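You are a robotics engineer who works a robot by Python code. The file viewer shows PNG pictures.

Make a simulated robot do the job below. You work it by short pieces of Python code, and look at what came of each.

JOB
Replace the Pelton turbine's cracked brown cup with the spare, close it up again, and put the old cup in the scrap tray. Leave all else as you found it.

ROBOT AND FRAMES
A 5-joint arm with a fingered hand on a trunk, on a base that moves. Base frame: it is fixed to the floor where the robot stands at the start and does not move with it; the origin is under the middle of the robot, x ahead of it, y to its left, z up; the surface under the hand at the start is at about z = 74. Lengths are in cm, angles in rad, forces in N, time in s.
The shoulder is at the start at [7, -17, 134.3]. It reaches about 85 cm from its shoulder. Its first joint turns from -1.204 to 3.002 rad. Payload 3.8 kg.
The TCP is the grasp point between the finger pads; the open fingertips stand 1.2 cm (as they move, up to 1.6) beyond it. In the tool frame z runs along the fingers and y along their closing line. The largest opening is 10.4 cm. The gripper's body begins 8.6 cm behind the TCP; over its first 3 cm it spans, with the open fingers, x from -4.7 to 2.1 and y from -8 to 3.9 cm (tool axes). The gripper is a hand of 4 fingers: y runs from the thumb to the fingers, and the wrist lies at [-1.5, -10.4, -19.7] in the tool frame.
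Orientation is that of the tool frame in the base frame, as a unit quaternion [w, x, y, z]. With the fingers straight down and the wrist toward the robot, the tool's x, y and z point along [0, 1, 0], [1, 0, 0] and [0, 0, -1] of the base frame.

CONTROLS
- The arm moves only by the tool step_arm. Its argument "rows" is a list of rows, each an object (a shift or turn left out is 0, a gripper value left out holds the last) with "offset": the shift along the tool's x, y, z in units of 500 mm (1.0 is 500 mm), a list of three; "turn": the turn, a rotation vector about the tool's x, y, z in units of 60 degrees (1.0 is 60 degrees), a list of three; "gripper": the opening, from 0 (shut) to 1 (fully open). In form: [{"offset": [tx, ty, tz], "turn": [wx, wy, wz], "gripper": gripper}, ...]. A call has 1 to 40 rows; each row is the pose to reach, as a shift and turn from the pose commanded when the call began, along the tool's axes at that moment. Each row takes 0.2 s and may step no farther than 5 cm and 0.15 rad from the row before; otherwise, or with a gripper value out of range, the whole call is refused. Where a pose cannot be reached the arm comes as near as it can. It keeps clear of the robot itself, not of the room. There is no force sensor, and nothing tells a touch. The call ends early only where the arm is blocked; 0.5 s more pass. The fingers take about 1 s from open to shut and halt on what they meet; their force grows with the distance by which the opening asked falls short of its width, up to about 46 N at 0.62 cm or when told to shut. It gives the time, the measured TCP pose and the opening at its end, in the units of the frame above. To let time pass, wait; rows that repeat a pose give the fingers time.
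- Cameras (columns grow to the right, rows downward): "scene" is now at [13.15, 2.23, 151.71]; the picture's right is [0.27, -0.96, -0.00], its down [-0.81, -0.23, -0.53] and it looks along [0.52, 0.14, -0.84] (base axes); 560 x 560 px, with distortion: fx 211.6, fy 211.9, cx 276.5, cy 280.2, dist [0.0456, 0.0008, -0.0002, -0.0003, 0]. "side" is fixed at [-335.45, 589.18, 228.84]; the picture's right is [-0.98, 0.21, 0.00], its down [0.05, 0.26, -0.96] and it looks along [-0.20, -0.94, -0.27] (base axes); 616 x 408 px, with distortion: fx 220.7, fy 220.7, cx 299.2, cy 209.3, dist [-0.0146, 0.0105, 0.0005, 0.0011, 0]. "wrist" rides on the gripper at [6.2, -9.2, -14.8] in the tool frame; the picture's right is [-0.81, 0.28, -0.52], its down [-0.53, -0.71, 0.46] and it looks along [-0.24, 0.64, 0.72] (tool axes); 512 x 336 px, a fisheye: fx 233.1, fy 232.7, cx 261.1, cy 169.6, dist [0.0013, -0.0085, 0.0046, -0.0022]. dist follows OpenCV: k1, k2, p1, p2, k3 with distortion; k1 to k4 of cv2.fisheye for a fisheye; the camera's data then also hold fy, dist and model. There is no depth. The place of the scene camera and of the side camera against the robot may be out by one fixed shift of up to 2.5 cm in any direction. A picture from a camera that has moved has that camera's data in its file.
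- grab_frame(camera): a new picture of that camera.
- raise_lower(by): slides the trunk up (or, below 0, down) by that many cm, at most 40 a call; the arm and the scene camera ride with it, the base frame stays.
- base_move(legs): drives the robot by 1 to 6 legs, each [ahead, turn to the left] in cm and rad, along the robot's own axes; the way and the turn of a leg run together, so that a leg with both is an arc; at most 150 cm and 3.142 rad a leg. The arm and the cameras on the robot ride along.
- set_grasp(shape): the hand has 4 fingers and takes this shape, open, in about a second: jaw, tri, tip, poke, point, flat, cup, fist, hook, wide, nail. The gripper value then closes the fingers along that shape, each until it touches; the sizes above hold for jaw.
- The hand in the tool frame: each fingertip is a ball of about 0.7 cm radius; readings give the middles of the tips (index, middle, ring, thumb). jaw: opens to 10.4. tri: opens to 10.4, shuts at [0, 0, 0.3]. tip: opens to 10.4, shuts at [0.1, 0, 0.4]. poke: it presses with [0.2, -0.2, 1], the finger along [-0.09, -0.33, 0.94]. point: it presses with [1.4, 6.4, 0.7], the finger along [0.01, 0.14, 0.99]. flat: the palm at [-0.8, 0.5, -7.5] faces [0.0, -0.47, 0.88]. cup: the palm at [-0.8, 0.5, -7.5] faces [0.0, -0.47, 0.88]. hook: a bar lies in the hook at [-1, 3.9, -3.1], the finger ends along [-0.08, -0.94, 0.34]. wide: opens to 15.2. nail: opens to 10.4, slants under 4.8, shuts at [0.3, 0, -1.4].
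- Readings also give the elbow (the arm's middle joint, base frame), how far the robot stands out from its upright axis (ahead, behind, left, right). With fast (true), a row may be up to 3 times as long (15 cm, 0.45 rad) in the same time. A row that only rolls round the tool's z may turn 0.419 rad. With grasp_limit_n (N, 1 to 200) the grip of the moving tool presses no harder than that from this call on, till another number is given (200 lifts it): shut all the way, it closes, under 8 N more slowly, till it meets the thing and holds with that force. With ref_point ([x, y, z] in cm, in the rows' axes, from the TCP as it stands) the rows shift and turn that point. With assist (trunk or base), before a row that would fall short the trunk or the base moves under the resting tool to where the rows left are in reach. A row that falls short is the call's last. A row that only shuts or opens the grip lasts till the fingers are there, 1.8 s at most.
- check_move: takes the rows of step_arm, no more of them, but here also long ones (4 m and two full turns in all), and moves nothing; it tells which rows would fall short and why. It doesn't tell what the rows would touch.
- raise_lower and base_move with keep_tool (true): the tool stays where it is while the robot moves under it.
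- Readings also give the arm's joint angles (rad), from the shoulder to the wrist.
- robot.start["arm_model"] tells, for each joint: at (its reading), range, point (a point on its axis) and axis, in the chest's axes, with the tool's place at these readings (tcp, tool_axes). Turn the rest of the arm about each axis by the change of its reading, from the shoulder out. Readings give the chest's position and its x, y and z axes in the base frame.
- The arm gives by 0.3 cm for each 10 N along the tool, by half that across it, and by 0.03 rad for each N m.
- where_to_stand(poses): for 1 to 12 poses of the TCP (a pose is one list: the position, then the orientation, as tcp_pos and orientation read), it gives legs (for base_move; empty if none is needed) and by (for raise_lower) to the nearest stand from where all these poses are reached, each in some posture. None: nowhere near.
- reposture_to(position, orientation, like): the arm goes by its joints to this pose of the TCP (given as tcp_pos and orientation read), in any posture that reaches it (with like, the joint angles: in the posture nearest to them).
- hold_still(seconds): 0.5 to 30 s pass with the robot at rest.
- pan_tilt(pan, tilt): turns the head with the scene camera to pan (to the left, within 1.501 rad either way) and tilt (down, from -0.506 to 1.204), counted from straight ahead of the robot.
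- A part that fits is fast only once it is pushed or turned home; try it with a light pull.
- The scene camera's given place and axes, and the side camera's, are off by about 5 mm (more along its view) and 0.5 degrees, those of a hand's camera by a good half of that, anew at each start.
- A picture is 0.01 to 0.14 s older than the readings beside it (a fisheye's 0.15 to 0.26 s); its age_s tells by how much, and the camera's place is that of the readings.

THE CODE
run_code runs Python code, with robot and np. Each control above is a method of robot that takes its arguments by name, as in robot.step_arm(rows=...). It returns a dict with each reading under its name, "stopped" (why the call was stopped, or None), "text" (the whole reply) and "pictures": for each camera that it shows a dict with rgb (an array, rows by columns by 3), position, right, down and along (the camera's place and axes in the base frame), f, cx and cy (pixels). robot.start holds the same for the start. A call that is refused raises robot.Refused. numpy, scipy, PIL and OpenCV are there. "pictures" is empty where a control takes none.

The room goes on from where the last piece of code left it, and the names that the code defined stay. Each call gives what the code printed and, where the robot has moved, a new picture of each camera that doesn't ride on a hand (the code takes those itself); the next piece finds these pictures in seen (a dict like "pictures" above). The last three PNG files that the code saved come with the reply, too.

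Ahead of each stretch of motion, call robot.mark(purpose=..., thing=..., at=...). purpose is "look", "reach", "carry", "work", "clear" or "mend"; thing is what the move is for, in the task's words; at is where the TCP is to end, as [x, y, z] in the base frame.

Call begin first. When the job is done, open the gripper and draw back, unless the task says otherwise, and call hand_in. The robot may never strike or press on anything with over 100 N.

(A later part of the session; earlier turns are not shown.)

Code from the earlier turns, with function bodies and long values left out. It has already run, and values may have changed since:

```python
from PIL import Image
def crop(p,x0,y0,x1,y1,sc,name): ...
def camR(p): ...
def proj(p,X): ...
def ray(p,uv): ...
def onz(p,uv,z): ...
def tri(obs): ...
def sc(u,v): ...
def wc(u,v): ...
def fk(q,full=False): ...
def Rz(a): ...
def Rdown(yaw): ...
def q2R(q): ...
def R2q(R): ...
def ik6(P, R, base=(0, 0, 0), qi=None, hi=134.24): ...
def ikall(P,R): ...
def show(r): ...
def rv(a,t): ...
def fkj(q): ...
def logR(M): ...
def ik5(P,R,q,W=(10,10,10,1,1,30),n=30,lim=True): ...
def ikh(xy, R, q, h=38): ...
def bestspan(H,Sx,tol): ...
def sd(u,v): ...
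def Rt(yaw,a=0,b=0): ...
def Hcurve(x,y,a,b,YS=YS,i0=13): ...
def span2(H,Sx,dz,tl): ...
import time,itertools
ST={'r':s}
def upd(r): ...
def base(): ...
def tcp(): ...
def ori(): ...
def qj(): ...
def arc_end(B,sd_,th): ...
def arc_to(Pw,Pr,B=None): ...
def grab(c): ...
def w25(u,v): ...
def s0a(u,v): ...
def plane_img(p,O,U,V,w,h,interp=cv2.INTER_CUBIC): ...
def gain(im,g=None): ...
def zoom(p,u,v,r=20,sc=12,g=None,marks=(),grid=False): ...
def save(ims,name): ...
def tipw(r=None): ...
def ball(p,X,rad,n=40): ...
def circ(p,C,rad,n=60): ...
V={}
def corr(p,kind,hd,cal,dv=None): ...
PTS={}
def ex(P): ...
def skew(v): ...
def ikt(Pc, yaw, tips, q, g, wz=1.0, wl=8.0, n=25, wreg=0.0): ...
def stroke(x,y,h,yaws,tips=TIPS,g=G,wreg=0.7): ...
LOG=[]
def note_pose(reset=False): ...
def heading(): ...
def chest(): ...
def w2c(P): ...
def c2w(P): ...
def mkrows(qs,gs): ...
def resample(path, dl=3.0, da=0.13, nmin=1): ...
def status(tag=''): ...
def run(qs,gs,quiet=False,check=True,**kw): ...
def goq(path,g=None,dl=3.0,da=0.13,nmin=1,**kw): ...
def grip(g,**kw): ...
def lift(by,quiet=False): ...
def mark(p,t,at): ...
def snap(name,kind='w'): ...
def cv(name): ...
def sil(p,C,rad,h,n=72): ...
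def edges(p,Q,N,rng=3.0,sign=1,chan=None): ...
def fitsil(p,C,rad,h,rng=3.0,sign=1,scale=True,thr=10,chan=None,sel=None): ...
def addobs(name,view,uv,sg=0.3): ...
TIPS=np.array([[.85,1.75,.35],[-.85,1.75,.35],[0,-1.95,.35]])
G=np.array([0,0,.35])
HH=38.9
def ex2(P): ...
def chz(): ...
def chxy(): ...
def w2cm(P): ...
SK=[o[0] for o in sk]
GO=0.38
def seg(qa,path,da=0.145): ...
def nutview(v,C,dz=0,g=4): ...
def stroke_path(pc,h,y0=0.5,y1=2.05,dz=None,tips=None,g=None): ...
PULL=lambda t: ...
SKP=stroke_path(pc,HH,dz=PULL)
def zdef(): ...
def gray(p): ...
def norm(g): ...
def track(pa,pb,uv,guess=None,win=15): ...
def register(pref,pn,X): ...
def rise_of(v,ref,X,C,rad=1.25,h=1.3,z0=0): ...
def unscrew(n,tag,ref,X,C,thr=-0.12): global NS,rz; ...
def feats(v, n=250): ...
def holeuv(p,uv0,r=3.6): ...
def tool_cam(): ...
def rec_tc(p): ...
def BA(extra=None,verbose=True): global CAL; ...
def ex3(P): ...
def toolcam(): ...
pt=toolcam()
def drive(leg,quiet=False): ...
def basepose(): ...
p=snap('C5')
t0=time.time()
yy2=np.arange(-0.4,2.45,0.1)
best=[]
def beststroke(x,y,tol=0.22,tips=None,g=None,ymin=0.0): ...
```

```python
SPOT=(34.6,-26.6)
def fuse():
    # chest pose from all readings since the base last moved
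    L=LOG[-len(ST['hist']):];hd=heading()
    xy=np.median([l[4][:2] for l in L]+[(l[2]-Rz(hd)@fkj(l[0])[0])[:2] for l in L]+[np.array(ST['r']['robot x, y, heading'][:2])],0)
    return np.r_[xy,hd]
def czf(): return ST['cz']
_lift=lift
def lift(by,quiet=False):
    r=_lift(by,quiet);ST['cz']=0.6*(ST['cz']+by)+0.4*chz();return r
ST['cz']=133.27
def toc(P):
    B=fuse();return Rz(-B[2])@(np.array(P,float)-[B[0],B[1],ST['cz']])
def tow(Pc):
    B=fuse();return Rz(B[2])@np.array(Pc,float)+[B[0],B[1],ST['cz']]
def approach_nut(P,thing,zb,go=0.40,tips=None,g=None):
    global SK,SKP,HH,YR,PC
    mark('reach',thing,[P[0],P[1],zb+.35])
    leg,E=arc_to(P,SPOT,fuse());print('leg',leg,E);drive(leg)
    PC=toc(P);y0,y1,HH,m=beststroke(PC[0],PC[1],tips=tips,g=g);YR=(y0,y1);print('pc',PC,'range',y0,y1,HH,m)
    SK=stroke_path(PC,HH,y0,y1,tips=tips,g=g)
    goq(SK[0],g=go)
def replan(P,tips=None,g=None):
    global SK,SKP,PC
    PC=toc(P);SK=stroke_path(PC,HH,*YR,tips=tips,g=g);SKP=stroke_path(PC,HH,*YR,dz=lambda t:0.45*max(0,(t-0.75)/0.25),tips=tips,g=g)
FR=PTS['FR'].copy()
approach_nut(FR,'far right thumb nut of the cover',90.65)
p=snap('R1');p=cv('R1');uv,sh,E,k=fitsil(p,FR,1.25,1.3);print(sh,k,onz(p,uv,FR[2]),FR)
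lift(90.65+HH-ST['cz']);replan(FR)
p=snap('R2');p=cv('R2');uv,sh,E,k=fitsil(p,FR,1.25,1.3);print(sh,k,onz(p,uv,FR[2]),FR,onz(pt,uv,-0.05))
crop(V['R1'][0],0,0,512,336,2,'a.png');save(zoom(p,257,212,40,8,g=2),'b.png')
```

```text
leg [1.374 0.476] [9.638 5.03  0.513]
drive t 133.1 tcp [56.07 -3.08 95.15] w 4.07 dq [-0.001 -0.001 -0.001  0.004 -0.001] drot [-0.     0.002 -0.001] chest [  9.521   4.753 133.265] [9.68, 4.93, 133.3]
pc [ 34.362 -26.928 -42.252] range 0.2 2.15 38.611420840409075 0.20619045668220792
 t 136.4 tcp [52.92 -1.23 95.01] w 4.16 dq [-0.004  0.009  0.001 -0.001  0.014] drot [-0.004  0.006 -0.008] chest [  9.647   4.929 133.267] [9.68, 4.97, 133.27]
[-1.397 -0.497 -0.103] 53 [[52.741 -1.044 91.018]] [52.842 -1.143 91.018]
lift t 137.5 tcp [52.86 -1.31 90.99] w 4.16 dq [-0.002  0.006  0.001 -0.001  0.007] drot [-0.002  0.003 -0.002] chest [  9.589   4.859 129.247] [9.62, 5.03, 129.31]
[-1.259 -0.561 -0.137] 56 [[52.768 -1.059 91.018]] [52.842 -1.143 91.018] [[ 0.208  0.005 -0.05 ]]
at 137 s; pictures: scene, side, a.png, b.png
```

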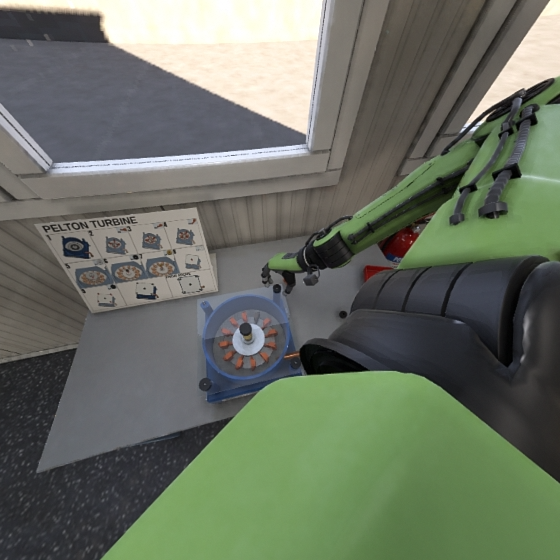

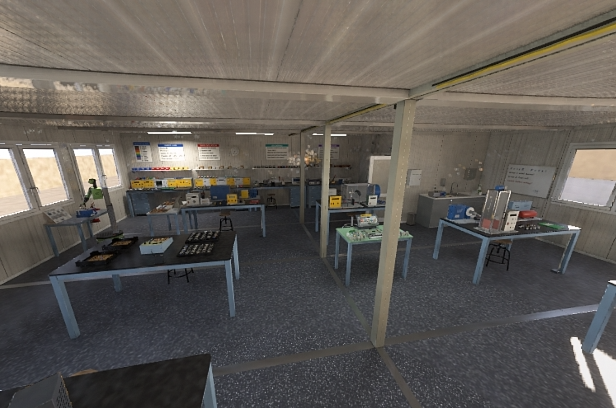

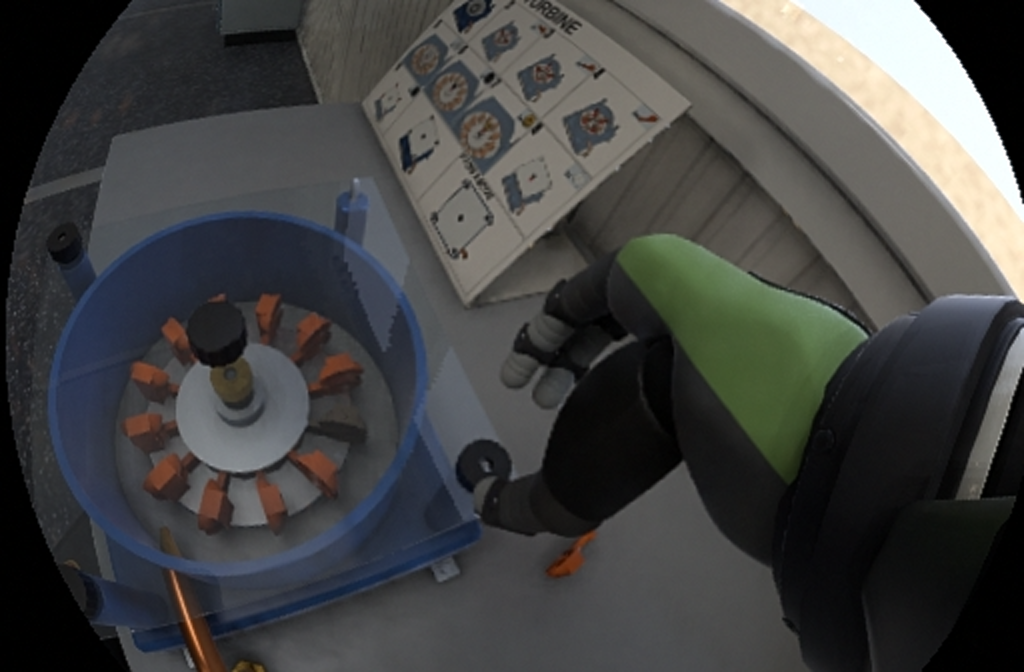

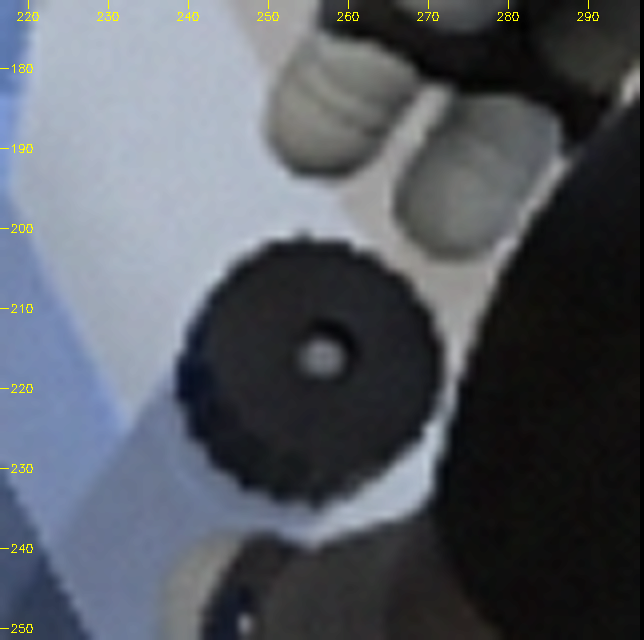

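```python
U=PTS['cBR']-PTS['cBL'];Vv=PTS['cBL']-PTS['cTL']
Image.fromarray(gain(plane_img(cv('R1'),PTS['cTL']-.03*U-.03*Vv,1.06*U,1.06*Vv,1400,1000))).save('a.png')
addobs('FR','R1',fitsil(cv('R1'),FR,1.25,1.3)[0]);addobs('FR','R2',uv)
FRc=(FR+[52.76,-1.05,FR[2]])/2;replan(FRc)
def turn_ccw(first=False,pull=False,force=12):
    global ANG
    if not first:
        b=seg(ST['q'],SK[::-1][3:]);run([ST['q']]+b,[GO]*(1+len(b)),quiet=True,check=False)
    f=seg(SK[0],(SKP if pull else SK)[1:]);run([SK[0]]+f,[0]*(1+len(f)),quiet=True,check=first,grasp_limit_n=force);ANG+=YR[1]-YR[0]
    dev=Rz(heading())@fkj(ST['q'])[1]; dev=dev.T@(tcp()-tow(fkj(ST['q'])[0]))
    print('turned %.1f'%ANG,'dev',dev,'w',ST['r']['gripper_width'],[t[:2] for t in np.array(ST['r']['fingertips'])[[0,1,3]].tolist()])
    return dev
mark('work','far right thumb nut of the cover',tcp());ANG=0
turn_ccw(True,force=20);pics=[snap('R3')]
for k in range(4): turn_ccw();pics.append(grab('wrist'))
save([zoom(p,257,212,32,5,g=2.2) for p in pics],'b.png')
```

```text
turned 1.9 dev [0.029 0.006 0.024] w 1.58 [[0.89, 1.48], [-0.92, 1.33], [0.06, -1.77]]
turned 3.9 dev [ 0.175 -0.049 -0.054] w 1.67 [[0.87, 1.45], [-0.94, 1.41], [-0.01, -1.82]]
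turned 5.8 dev [0.057 0.125 0.01 ] w 1.79 [[0.96, 1.44], [-0.93, 1.38], [-0.02, -1.84]]
turned 7.8 dev [0.11  0.08  0.131] w 1.63 [[0.84, 1.37], [-0.77, 1.41], [-0.03, -1.89]]
turned 9.8 dev [ 0.167  0.102 -0.   ] w 1.86 [[0.92, 1.31], [-0.87, 1.38], [-0.01, -1.85]]
at 177 s; pictures: scene, side, a.png, b.png
```

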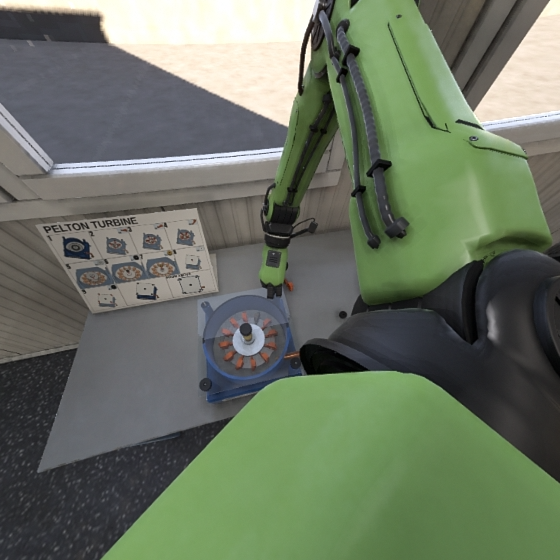

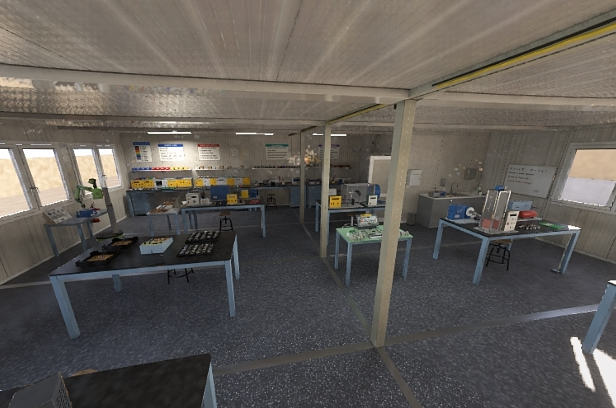

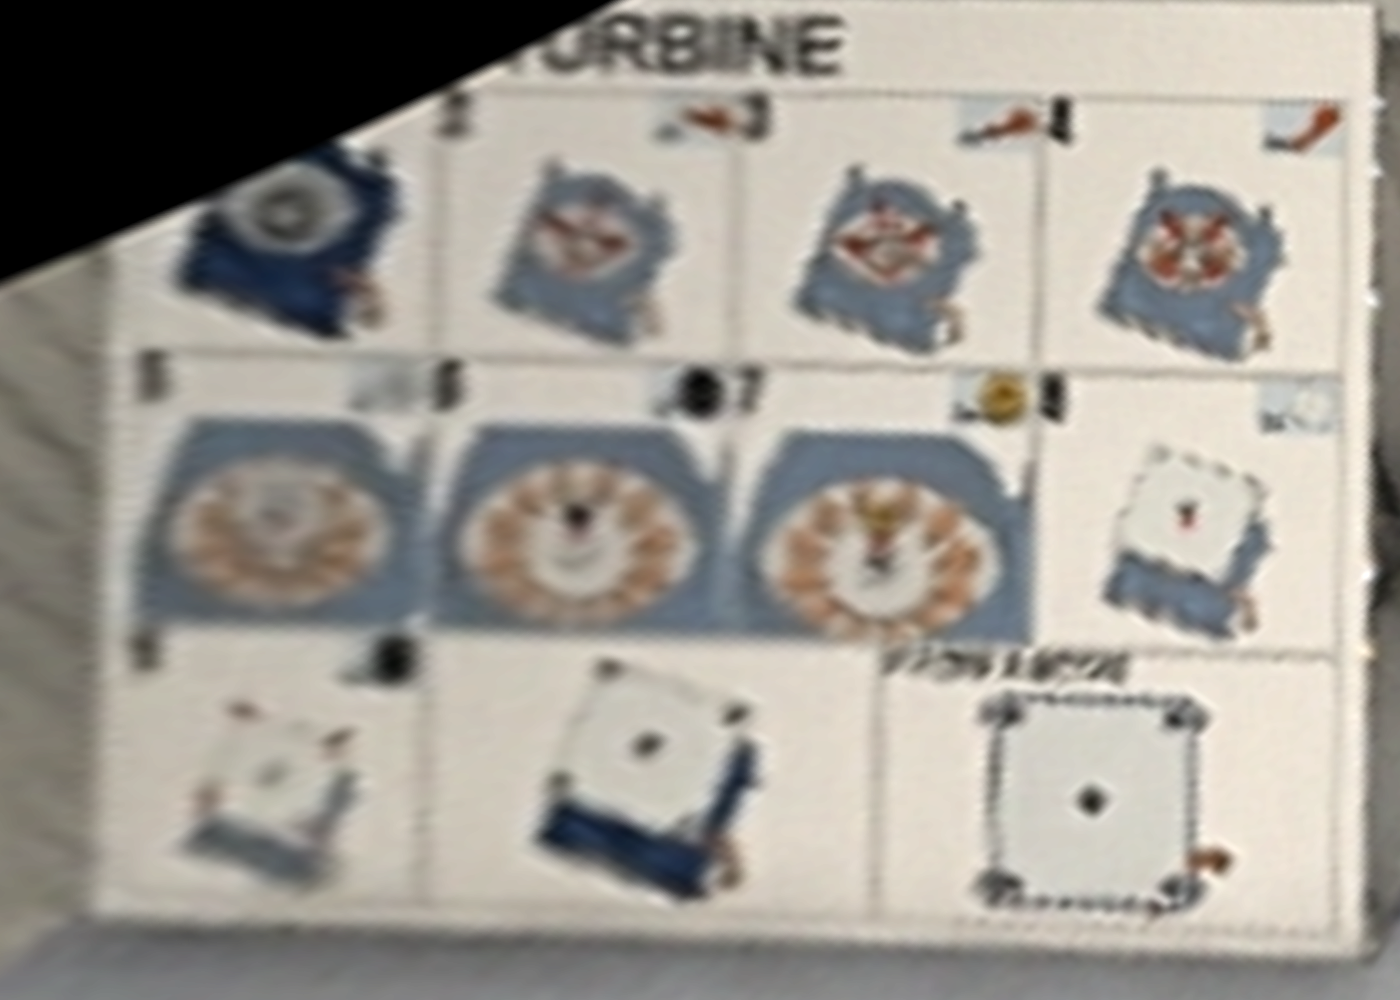

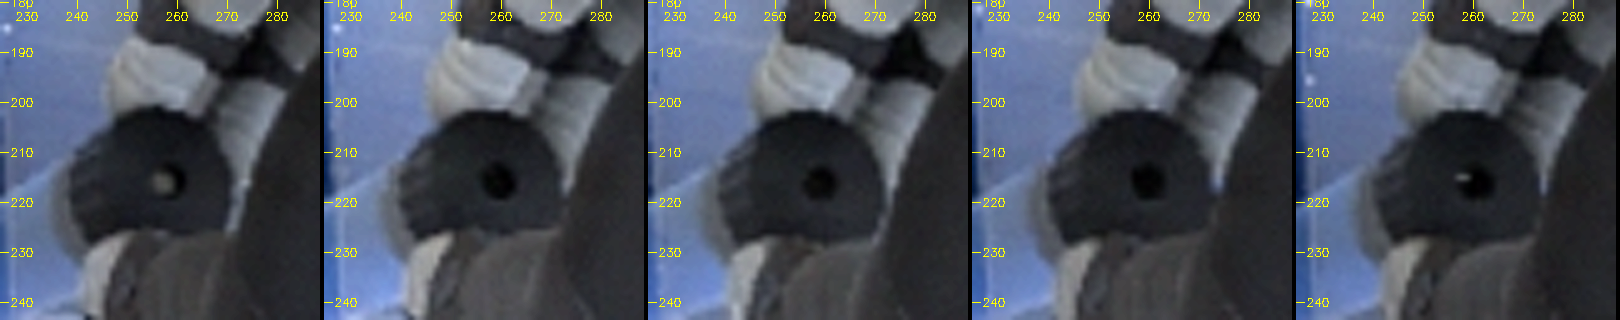

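```python
pics=[]
for k in range(5): turn_ccw()
pics.append(grab('wrist'))
dev=turn_ccw(pull=True);pics.append(grab('wrist'))
if dev[2]>0.15:
    dev=turn_ccw(pull=True);pics.append(grab('wrist'))
save([zoom(p,255,212,32,7,g=2.2) for p in pics],'b.png')
```

```text
turned 11.7 dev [ 0.131  0.142 -0.001] w 1.58 [[0.94, 1.26], [-0.9, 1.31], [0.09, -1.91]]
turned 13.6 dev [ 0.179  0.124 -0.131] w 1.58 [[1.02, 1.33], [-0.94, 1.46], [-0.01, -1.84]]
turned 15.6 dev [ 0.212  0.037 -0.038] w 1.79 [[0.9, 1.43], [-0.97, 1.5], [0.16, -1.8]]
turned 17.5 dev [ 0.039  0.049 -0.118] w 1.97 [[0.83, 1.38], [-0.78, 1.42], [-0.06, -1.79]]
turned 19.5 dev [ 0.097  0.099 -0.1  ] w 1.52 [[1.0, 1.3], [-0.95, 1.46], [-0.12, -1.8]]
turned 21.4 dev [0.144 0.142 0.018] w 1.73 [[1.07, 1.32], [-0.89, 1.37], [0.01, -1.91]]
at 232 s; pictures: scene, side, b.png
```

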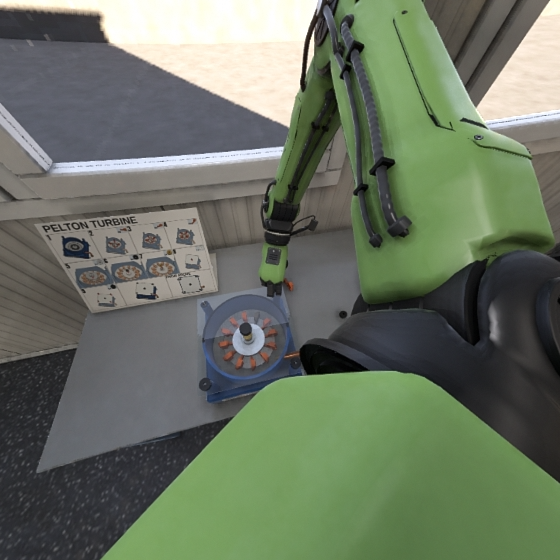

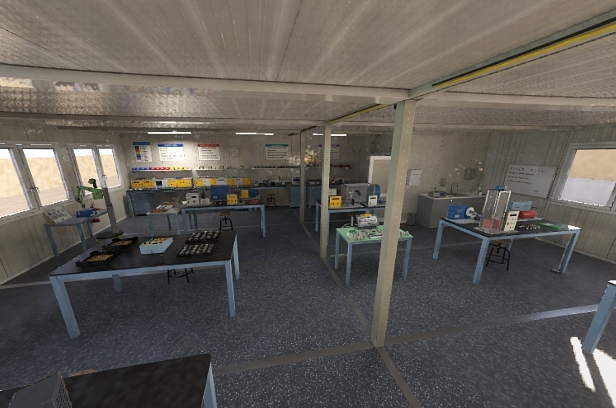

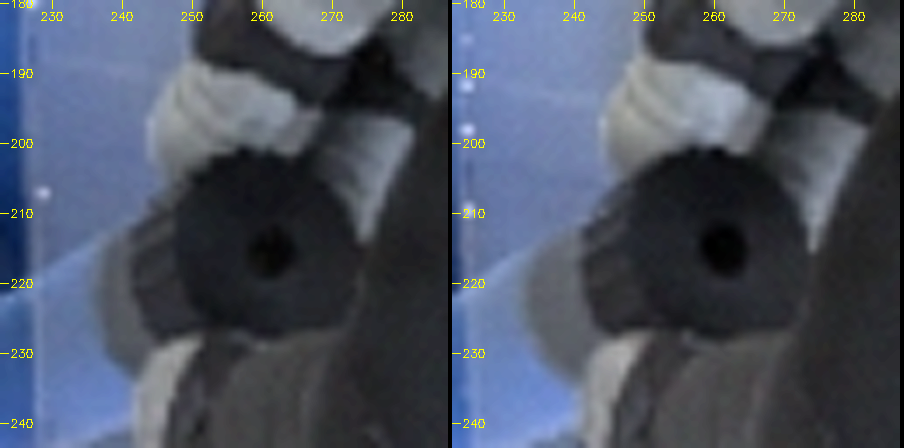

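```python
ZT=74.05;PLACED={'FL':np.array([46.0,-23.7])}
def tipz(): return ST['cz']+fkj(ST['q'])[0][2]
def put_down(name,thing,xy,ztcp=75.12,up=3.2,go=None):
    mark('carry',thing,[xy[0],xy[1],ztcp])
    lift(up,True);p=snap(name+'_up')
    leg,E=arc_to(xy,fkj(ST['q'])[0],fuse());print('leg',leg,E);drive(leg)
    lift(ztcp-tipz());p1=snap(name+'_d1')
    mark('clear',thing,tcp());grip(GO if go is None else go);p2=snap(name+'_d2');PLACED[name]=tcp()[:2]
    save([zoom(q,252,215,40,6,g=2.2) for q in(p,p1,p2)],'b.png')
leg,E=arc_to((48.5,-15.2),fkj(ST['q'])[0],fuse());print(leg)
put_down('FR','far right thumb nut of the cover',(48.5,-15.2))
lift(20.1);crop(snap('FR_d3'),0,0,512,336,2,'a.png')
```

```text
[ 0.313 -0.344]
leg [ 0.313 -0.344] [9.902 5.064 0.18 ]
drive t 234.5 tcp [ 48.57 -15.12  94.58] w 1.71 dq [-0.003 -0.003  0.001 -0.003 -0.001] drot [ 0.001  0.002 -0.002] chest [  9.944   5.09  132.379] [9.99, 5.18, 132.62]
lift t 237.3 tcp [ 48.57 -15.14  75.25] w 1.85 dq [-0.004 -0.001  0.003 -0.006 -0.001] drot [-0.001 -0.004 -0.001] chest [  9.94    5.063 113.049] [10.01, 5.12, 113.18]
 t 238.8 tcp [ 48.55 -15.15  75.24] w 4.14 dq [-0.004 -0.001  0.003 -0.006 -0.001] drot [-0.001 -0.004 -0.001] chest [  9.919   5.051 113.039] [10.0, 5.12, 113.17]
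lift t 241.4 tcp [ 48.51 -15.12  95.24] w 3.88 dq [-0.006 -0.005 -0.003 -0.003 -0.005] drot [-0.001 -0.004 -0.001] chest [  9.879   5.081 133.039] [9.93, 5.13, 133.32]
at 241 s; pictures: scene, side, b.png, a.png
```

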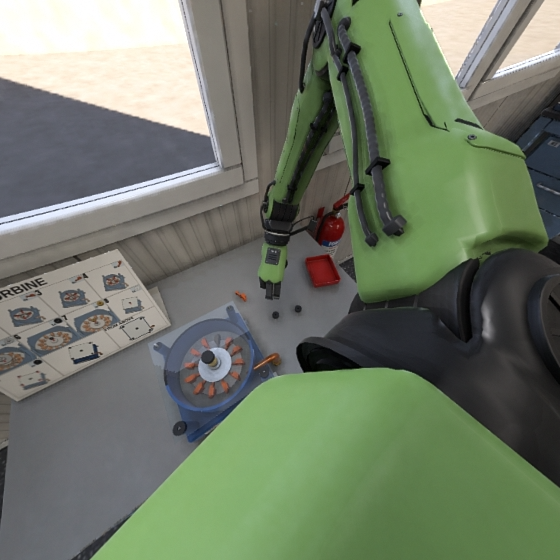

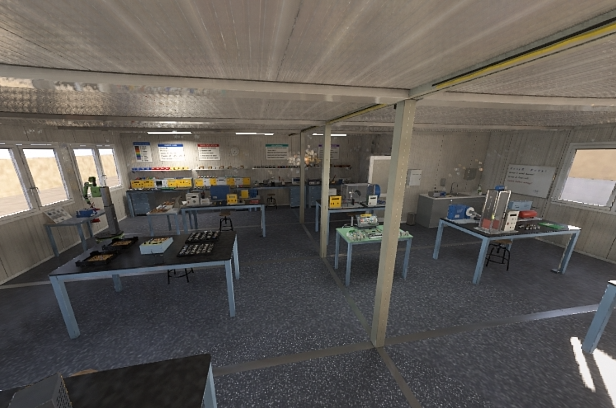

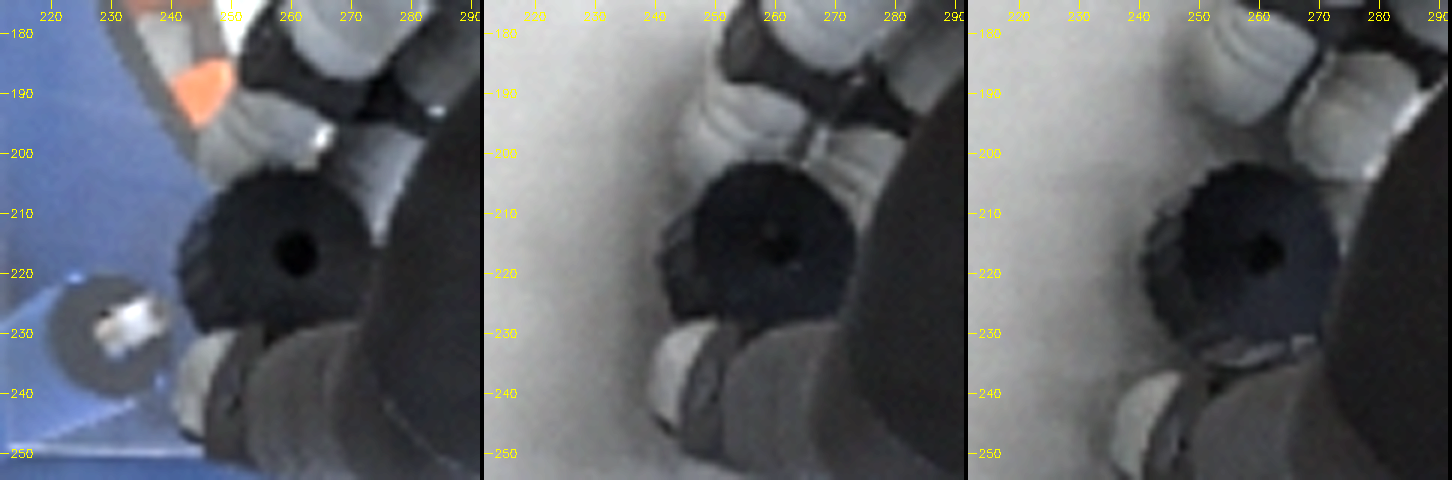

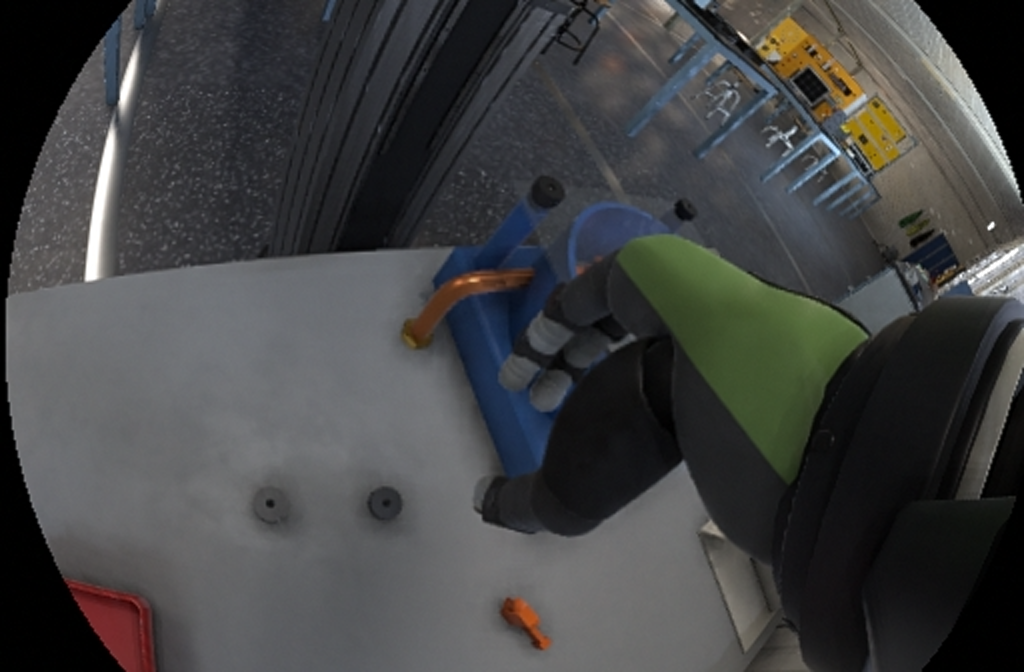

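```python
def locate(v,P,rad=1.25,h=1.3,**kw):
    p=cv(v);uv,sh,E,k=fitsil(p,P,rad,h,**kw);Q=onz(p,uv,P[2])[0];print(v,'shift',sh,k,'->',Q,'was',P);return Q,uv,k
NR=PTS['NR'].copy()
approach_nut(NR,'near right thumb nut of the cover',90.65)
snap('NR1');Q1,uv1,k1=locate('NR1',NR)
if np.linalg.norm(Q1-NR)<0.45:
    lift(90.65+HH-ST['cz']);snap('NR2');Q2,uv2,k2=locate('NR2',NR);print(onz(pt,uv2,-0.05))
    save(zoom(cv('NR2'),257,212,40,8,g=2),'b.png')
crop(V['NR1'][0],0,0,512,336,2,'a.png')
```

```text
leg [-24.422   0.59 ] [-11.453  -5.914   0.771]
drive t 243.6 tcp [32.06 -1.03 95.2 ] w 3.88 dq [-0.003 -0.001 -0.001 -0.003 -0.001] drot [ 0.     0.002 -0.002] chest [-11.245  -6.045 132.999] [-11.22, -5.91, 133.24]
pc [ 34.256 -26.707 -42.171] range 0.2 2.15 38.52399495940869 0.20930840526228423
 t 247.2 tcp [31.91 -1.13 95.09] w 4.04 dq [-0.    -0.006 -0.001 -0.004 -0.003] drot [ 0.001 -0.002 -0.004] chest [-11.291  -6.129 133.26 ] [-11.38, -5.88, 133.3]
NR1 shift [-2.312 -0.975  0.415] 30 -> [31.7   -0.743 91.031] was [31.899 -0.875 91.031]
lift t 248.2 tcp [31.94 -0.99 90.99] w 4.02 dq [ 0.002 -0.006  0.003 -0.006 -0.007] drot [ 0.    -0.004 -0.001] chest [-11.26   -5.992 129.16 ] [-11.33, -5.87, 129.15]
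NR2 shift [-1.949 -1.791 -0.136] 50 -> [31.78  -0.7   91.031] was [31.899 -0.875 91.031]
[[ 0.323  0.032 -0.05 ]]
at 248 s; pictures: scene, side, b.png, a.png
```

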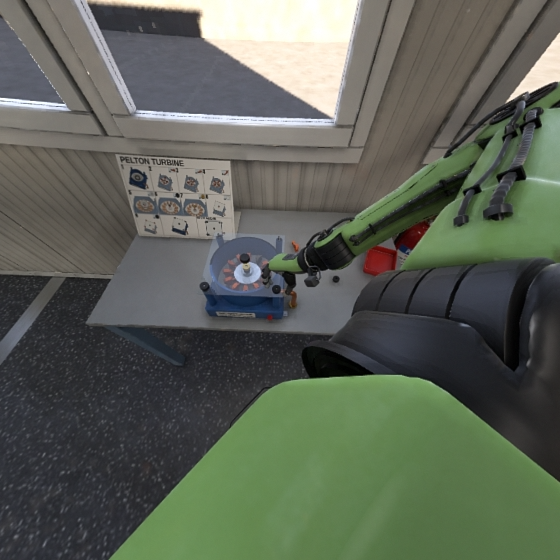

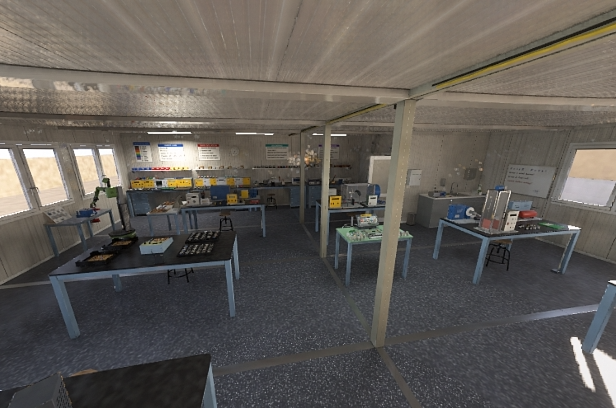

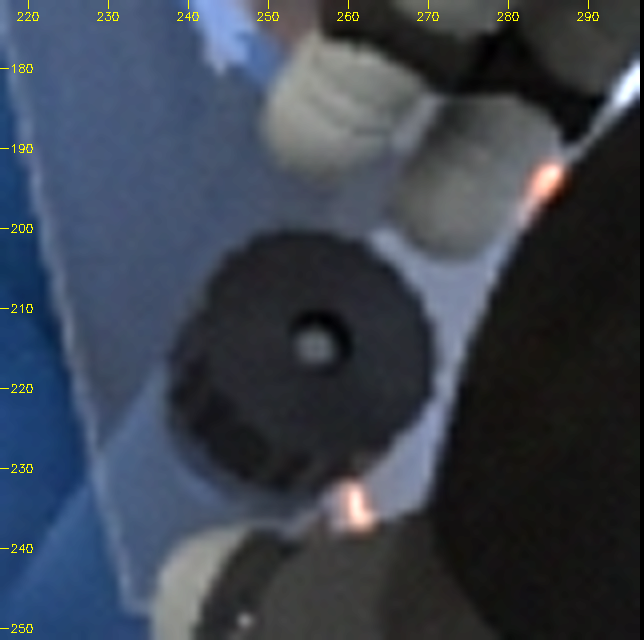

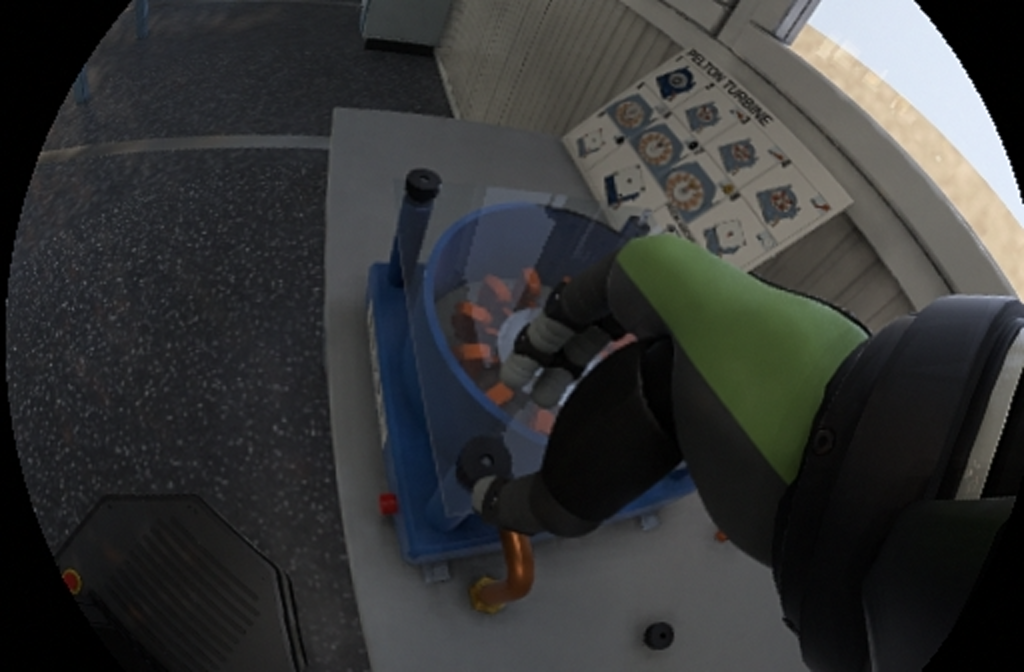

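```python
addobs('NR','NR2',uv2)
NRc=(NR+Q2)/2;replan(NRc)
mark('work','near right thumb nut of the cover',tcp());ANG=0
turn_ccw(True,force=20);pics=[snap('NR3')]
for k in range(5): turn_ccw()
pics.append(grab('wrist'))
save([zoom(p,255,212,32,7,g=2.2) for p in pics],'b.png')
```

```text
turned 1.9 dev [-0.074  0.053  0.036] w 1.68 [[0.85, 1.6], [-0.91, 1.36], [-0.2, -1.57]]
turned 3.9 dev [ 0.025 -0.016 -0.012] w 1.7 [[0.92, 1.48], [-0.85, 1.47], [-0.14, -1.74]]
turned 5.8 dev [-0.106  0.038  0.017] w 1.67 [[0.82, 1.64], [-0.98, 1.45], [-0.1, -1.74]]
turned 7.8 dev [-0.034 -0.006 -0.082] w 1.63 [[1.01, 1.49], [-0.9, 1.36], [-0.13, -1.82]]
turned 9.8 dev [ 0.124 -0.035  0.038] w 1.88 [[0.73, 1.62], [-0.96, 1.52], [-0.1, -1.65]]
turned 11.7 dev [0.094 0.015 0.106] w 1.9 [[0.81, 1.61], [-0.88, 1.5], [-0.03, -1.71]]
at 297 s; pictures: scene, side, b.png
```

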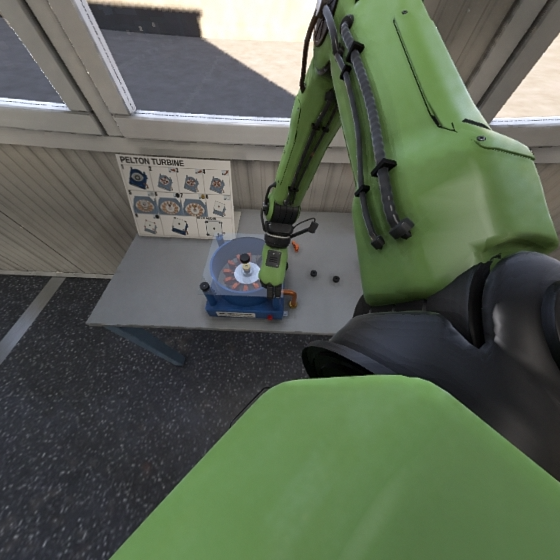

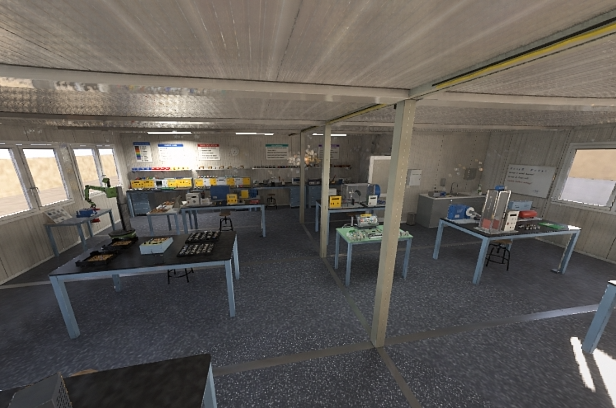

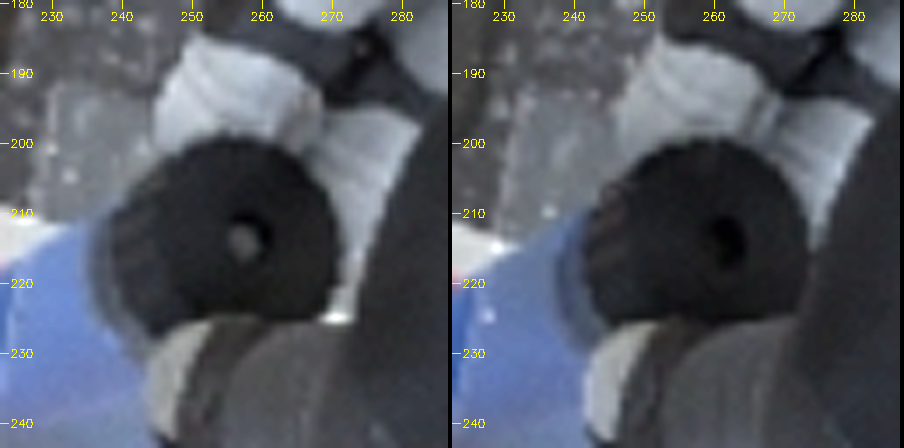

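```python
for k in range(3): turn_ccw()
pics=[grab('wrist')]
dev=turn_ccw(pull=True);pics.append(grab('wrist'))
if dev[2]>0.15:
    dev=turn_ccw(pull=True);pics.append(grab('wrist'))
save([zoom(p,255,212,32,7,g=2.2) for p in pics],'b.png')
```

```text
turned 13.6 dev [-0.146  0.042 -0.003] w 1.7 [[0.83, 1.59], [-0.91, 1.47], [-0.07, -1.56]]
turned 15.6 dev [ 0.07  -0.001 -0.023] w 1.6 [[0.88, 1.57], [-0.93, 1.48], [-0.1, -1.82]]
turned 17.5 dev [0.016 0.033 0.036] w 1.8 [[0.85, 1.58], [-0.84, 1.55], [-0.05, -1.72]]
turned 19.5 dev [0.094 0.115 0.261] w 1.58 [[0.86, 1.59], [-0.91, 1.69], [-0.05, -1.62]]
turned 21.4 dev [-0.018 -0.069  0.106] w 1.83 [[0.85, 1.59], [-0.9, 1.41], [-0.09, -1.72]]
at 342 s; pictures: scene, side, b.png
```

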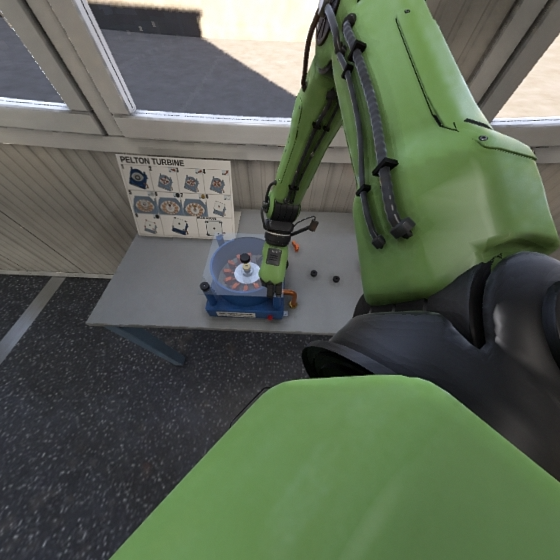

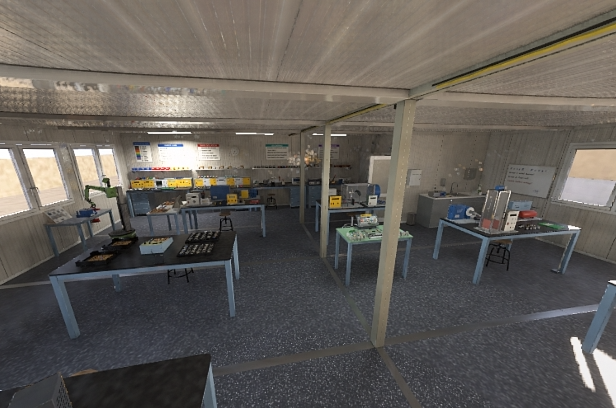

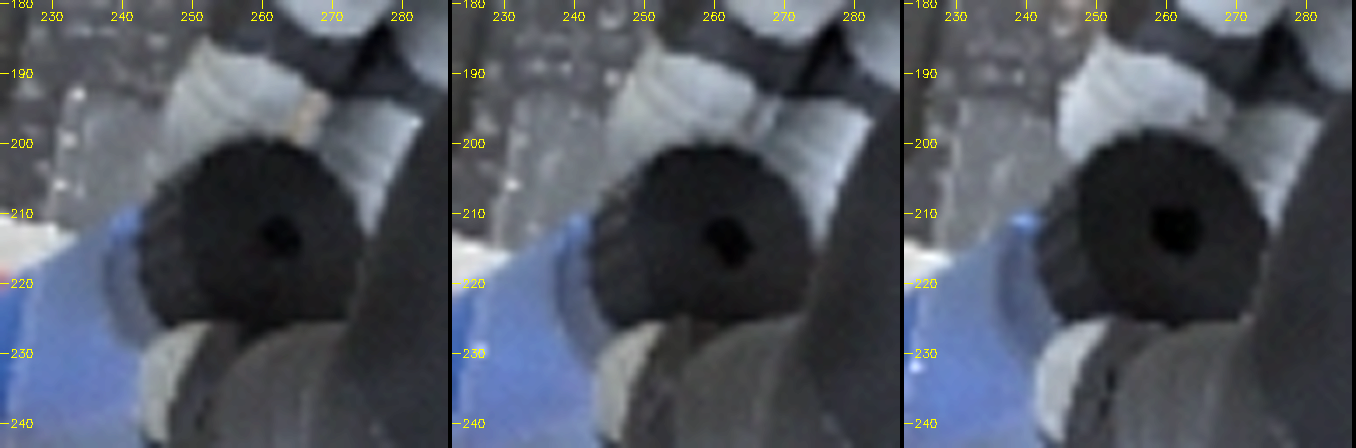

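```python
mark('carry','near right thumb nut of the cover',tcp()+[0,0,.6])
lift(0.6);print(tcp()[2]-tipz());pics.append(grab('wrist'))
save([zoom(p,255,212,32,7,g=2.2) for p in pics[-2:]],'b.png')
```

```text
lift t 342.7 tcp [31.73 -0.88 92.12] w 1.8 dq [-0.003 -0.003 -0.002 -0.001 -0.003] drot [-0.    -0.003 -0.003] chest [-11.391  -6.008 129.83 ] [-11.47, -5.99, 129.76]
0.06766122841351319
at 343 s; pictures: scene, side, b.png
```

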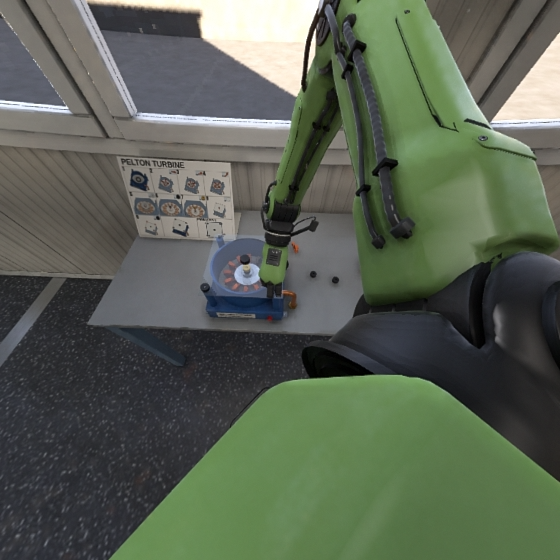

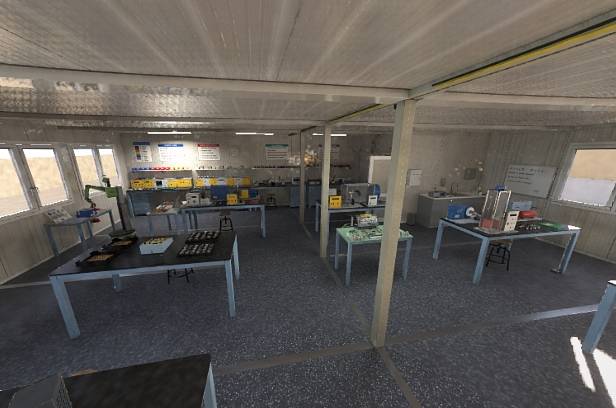

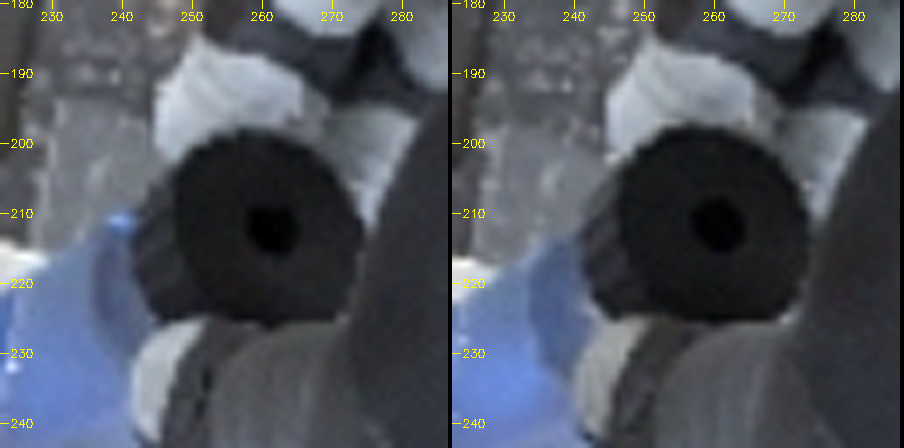

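```python
put_down('NR','near right thumb nut of the cover',(31.0,-26.5),up=2.6)
lift(20.1);crop(snap('NR_d3'),0,0,512,336,2,'a.png')
NL=PTS['NL'].copy()
approach_nut(NL,'near left thumb nut of the cover',90.65)
snap('NL1');Q1,uv1,k1=locate('NL1',NL)
if np.linalg.norm(Q1-NL)<0.45:
    lift(90.65+HH-ST['cz']);snap('NL2');Q2,uv2,k2=locate('NL2',NL);print(onz(pt,uv2,-0.05))
    save(zoom(cv('NL2'),257,212,40,8,g=2),'c.png')
```

```text
leg [ 6.321 -0.682] [-5.709 -3.302  0.097]
drive t 346.5 tcp [ 31.22 -26.33  94.53] w 1.9 dq [-0.    -0.003 -0.     0.001  0.001] drot [ 0.003  0.002 -0.006] chest [ -5.644  -3.379 132.24 ] [-5.6, -3.32, 132.27]
lift t 349.3 tcp [ 31.17 -26.2   75.29] w 1.84 dq [ 0.002 -0.    -0.     0.003  0.004] drot [ 0.001  0.003 -0.004] chest [ -5.694  -3.248 113.   ] [-5.78, -3.2, 112.78]
 t 350.8 tcp [ 31.25 -26.19  75.07] w 4.17 dq [ 0.004 -0.    -0.002  0.006  0.004] drot [ 0.001  0.003 -0.004] chest [ -5.614  -3.239 112.78 ] [-5.76, -3.19, 112.78]
lift t 353.6 tcp [ 31.18 -26.29  95.07] w 4.08 dq [-0.001 -0.002 -0.002 -0.003  0.001] drot [ 0.    -0.001 -0.004] chest [ -5.684  -3.339 132.78 ] [-5.7, -3.24, 132.82]
leg [0.866 1.102] [-5.031 -2.748  1.206]
drive t 356.9 tcp [31.69 20.59 95.13] w 4.08 dq [-0.    -0.002 -0.    -0.003  0.001] drot [ 0.001 -0.001 -0.005] chest [ -4.946  -2.724 132.84 ] [-5.06, -2.78, 132.96]
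pc [ 34.008 -27.372 -41.831] range 0.2 2.0500000000000003 39.189011463971326 0.20334507375081046
 t 360.7 tcp [32.39 20.07 94.02] w 4.24 dq [-0.001  0.001 -0.    -0.002  0.002] drot [-0.    -0.002 -0.003] chest [ -4.924  -2.685 132.857] [-5.05, -2.57, 133.06]
NL1 shift [-0.472 -2.932 -0.086] 48 -> [32.076 20.345 91.043] was [32.169 20.074 91.043]
lift t 361.7 tcp [32.26 20.05 91.02] w 4.22 dq [-0.001  0.001 -0.    -0.002  0.002] drot [-0.    -0.002 -0.003] chest [ -5.06   -2.696 129.857] [-4.96, -2.74, 129.9]
NL2 shift [ 1.118 -2.751  0.256] 44 -> [32.223 20.348 91.043] was [32.169 20.074 91.043]
[[ 0.333  0.193 -0.05 ]]
at 362 s; pictures: scene, side, b.png, a.png, c.png
```

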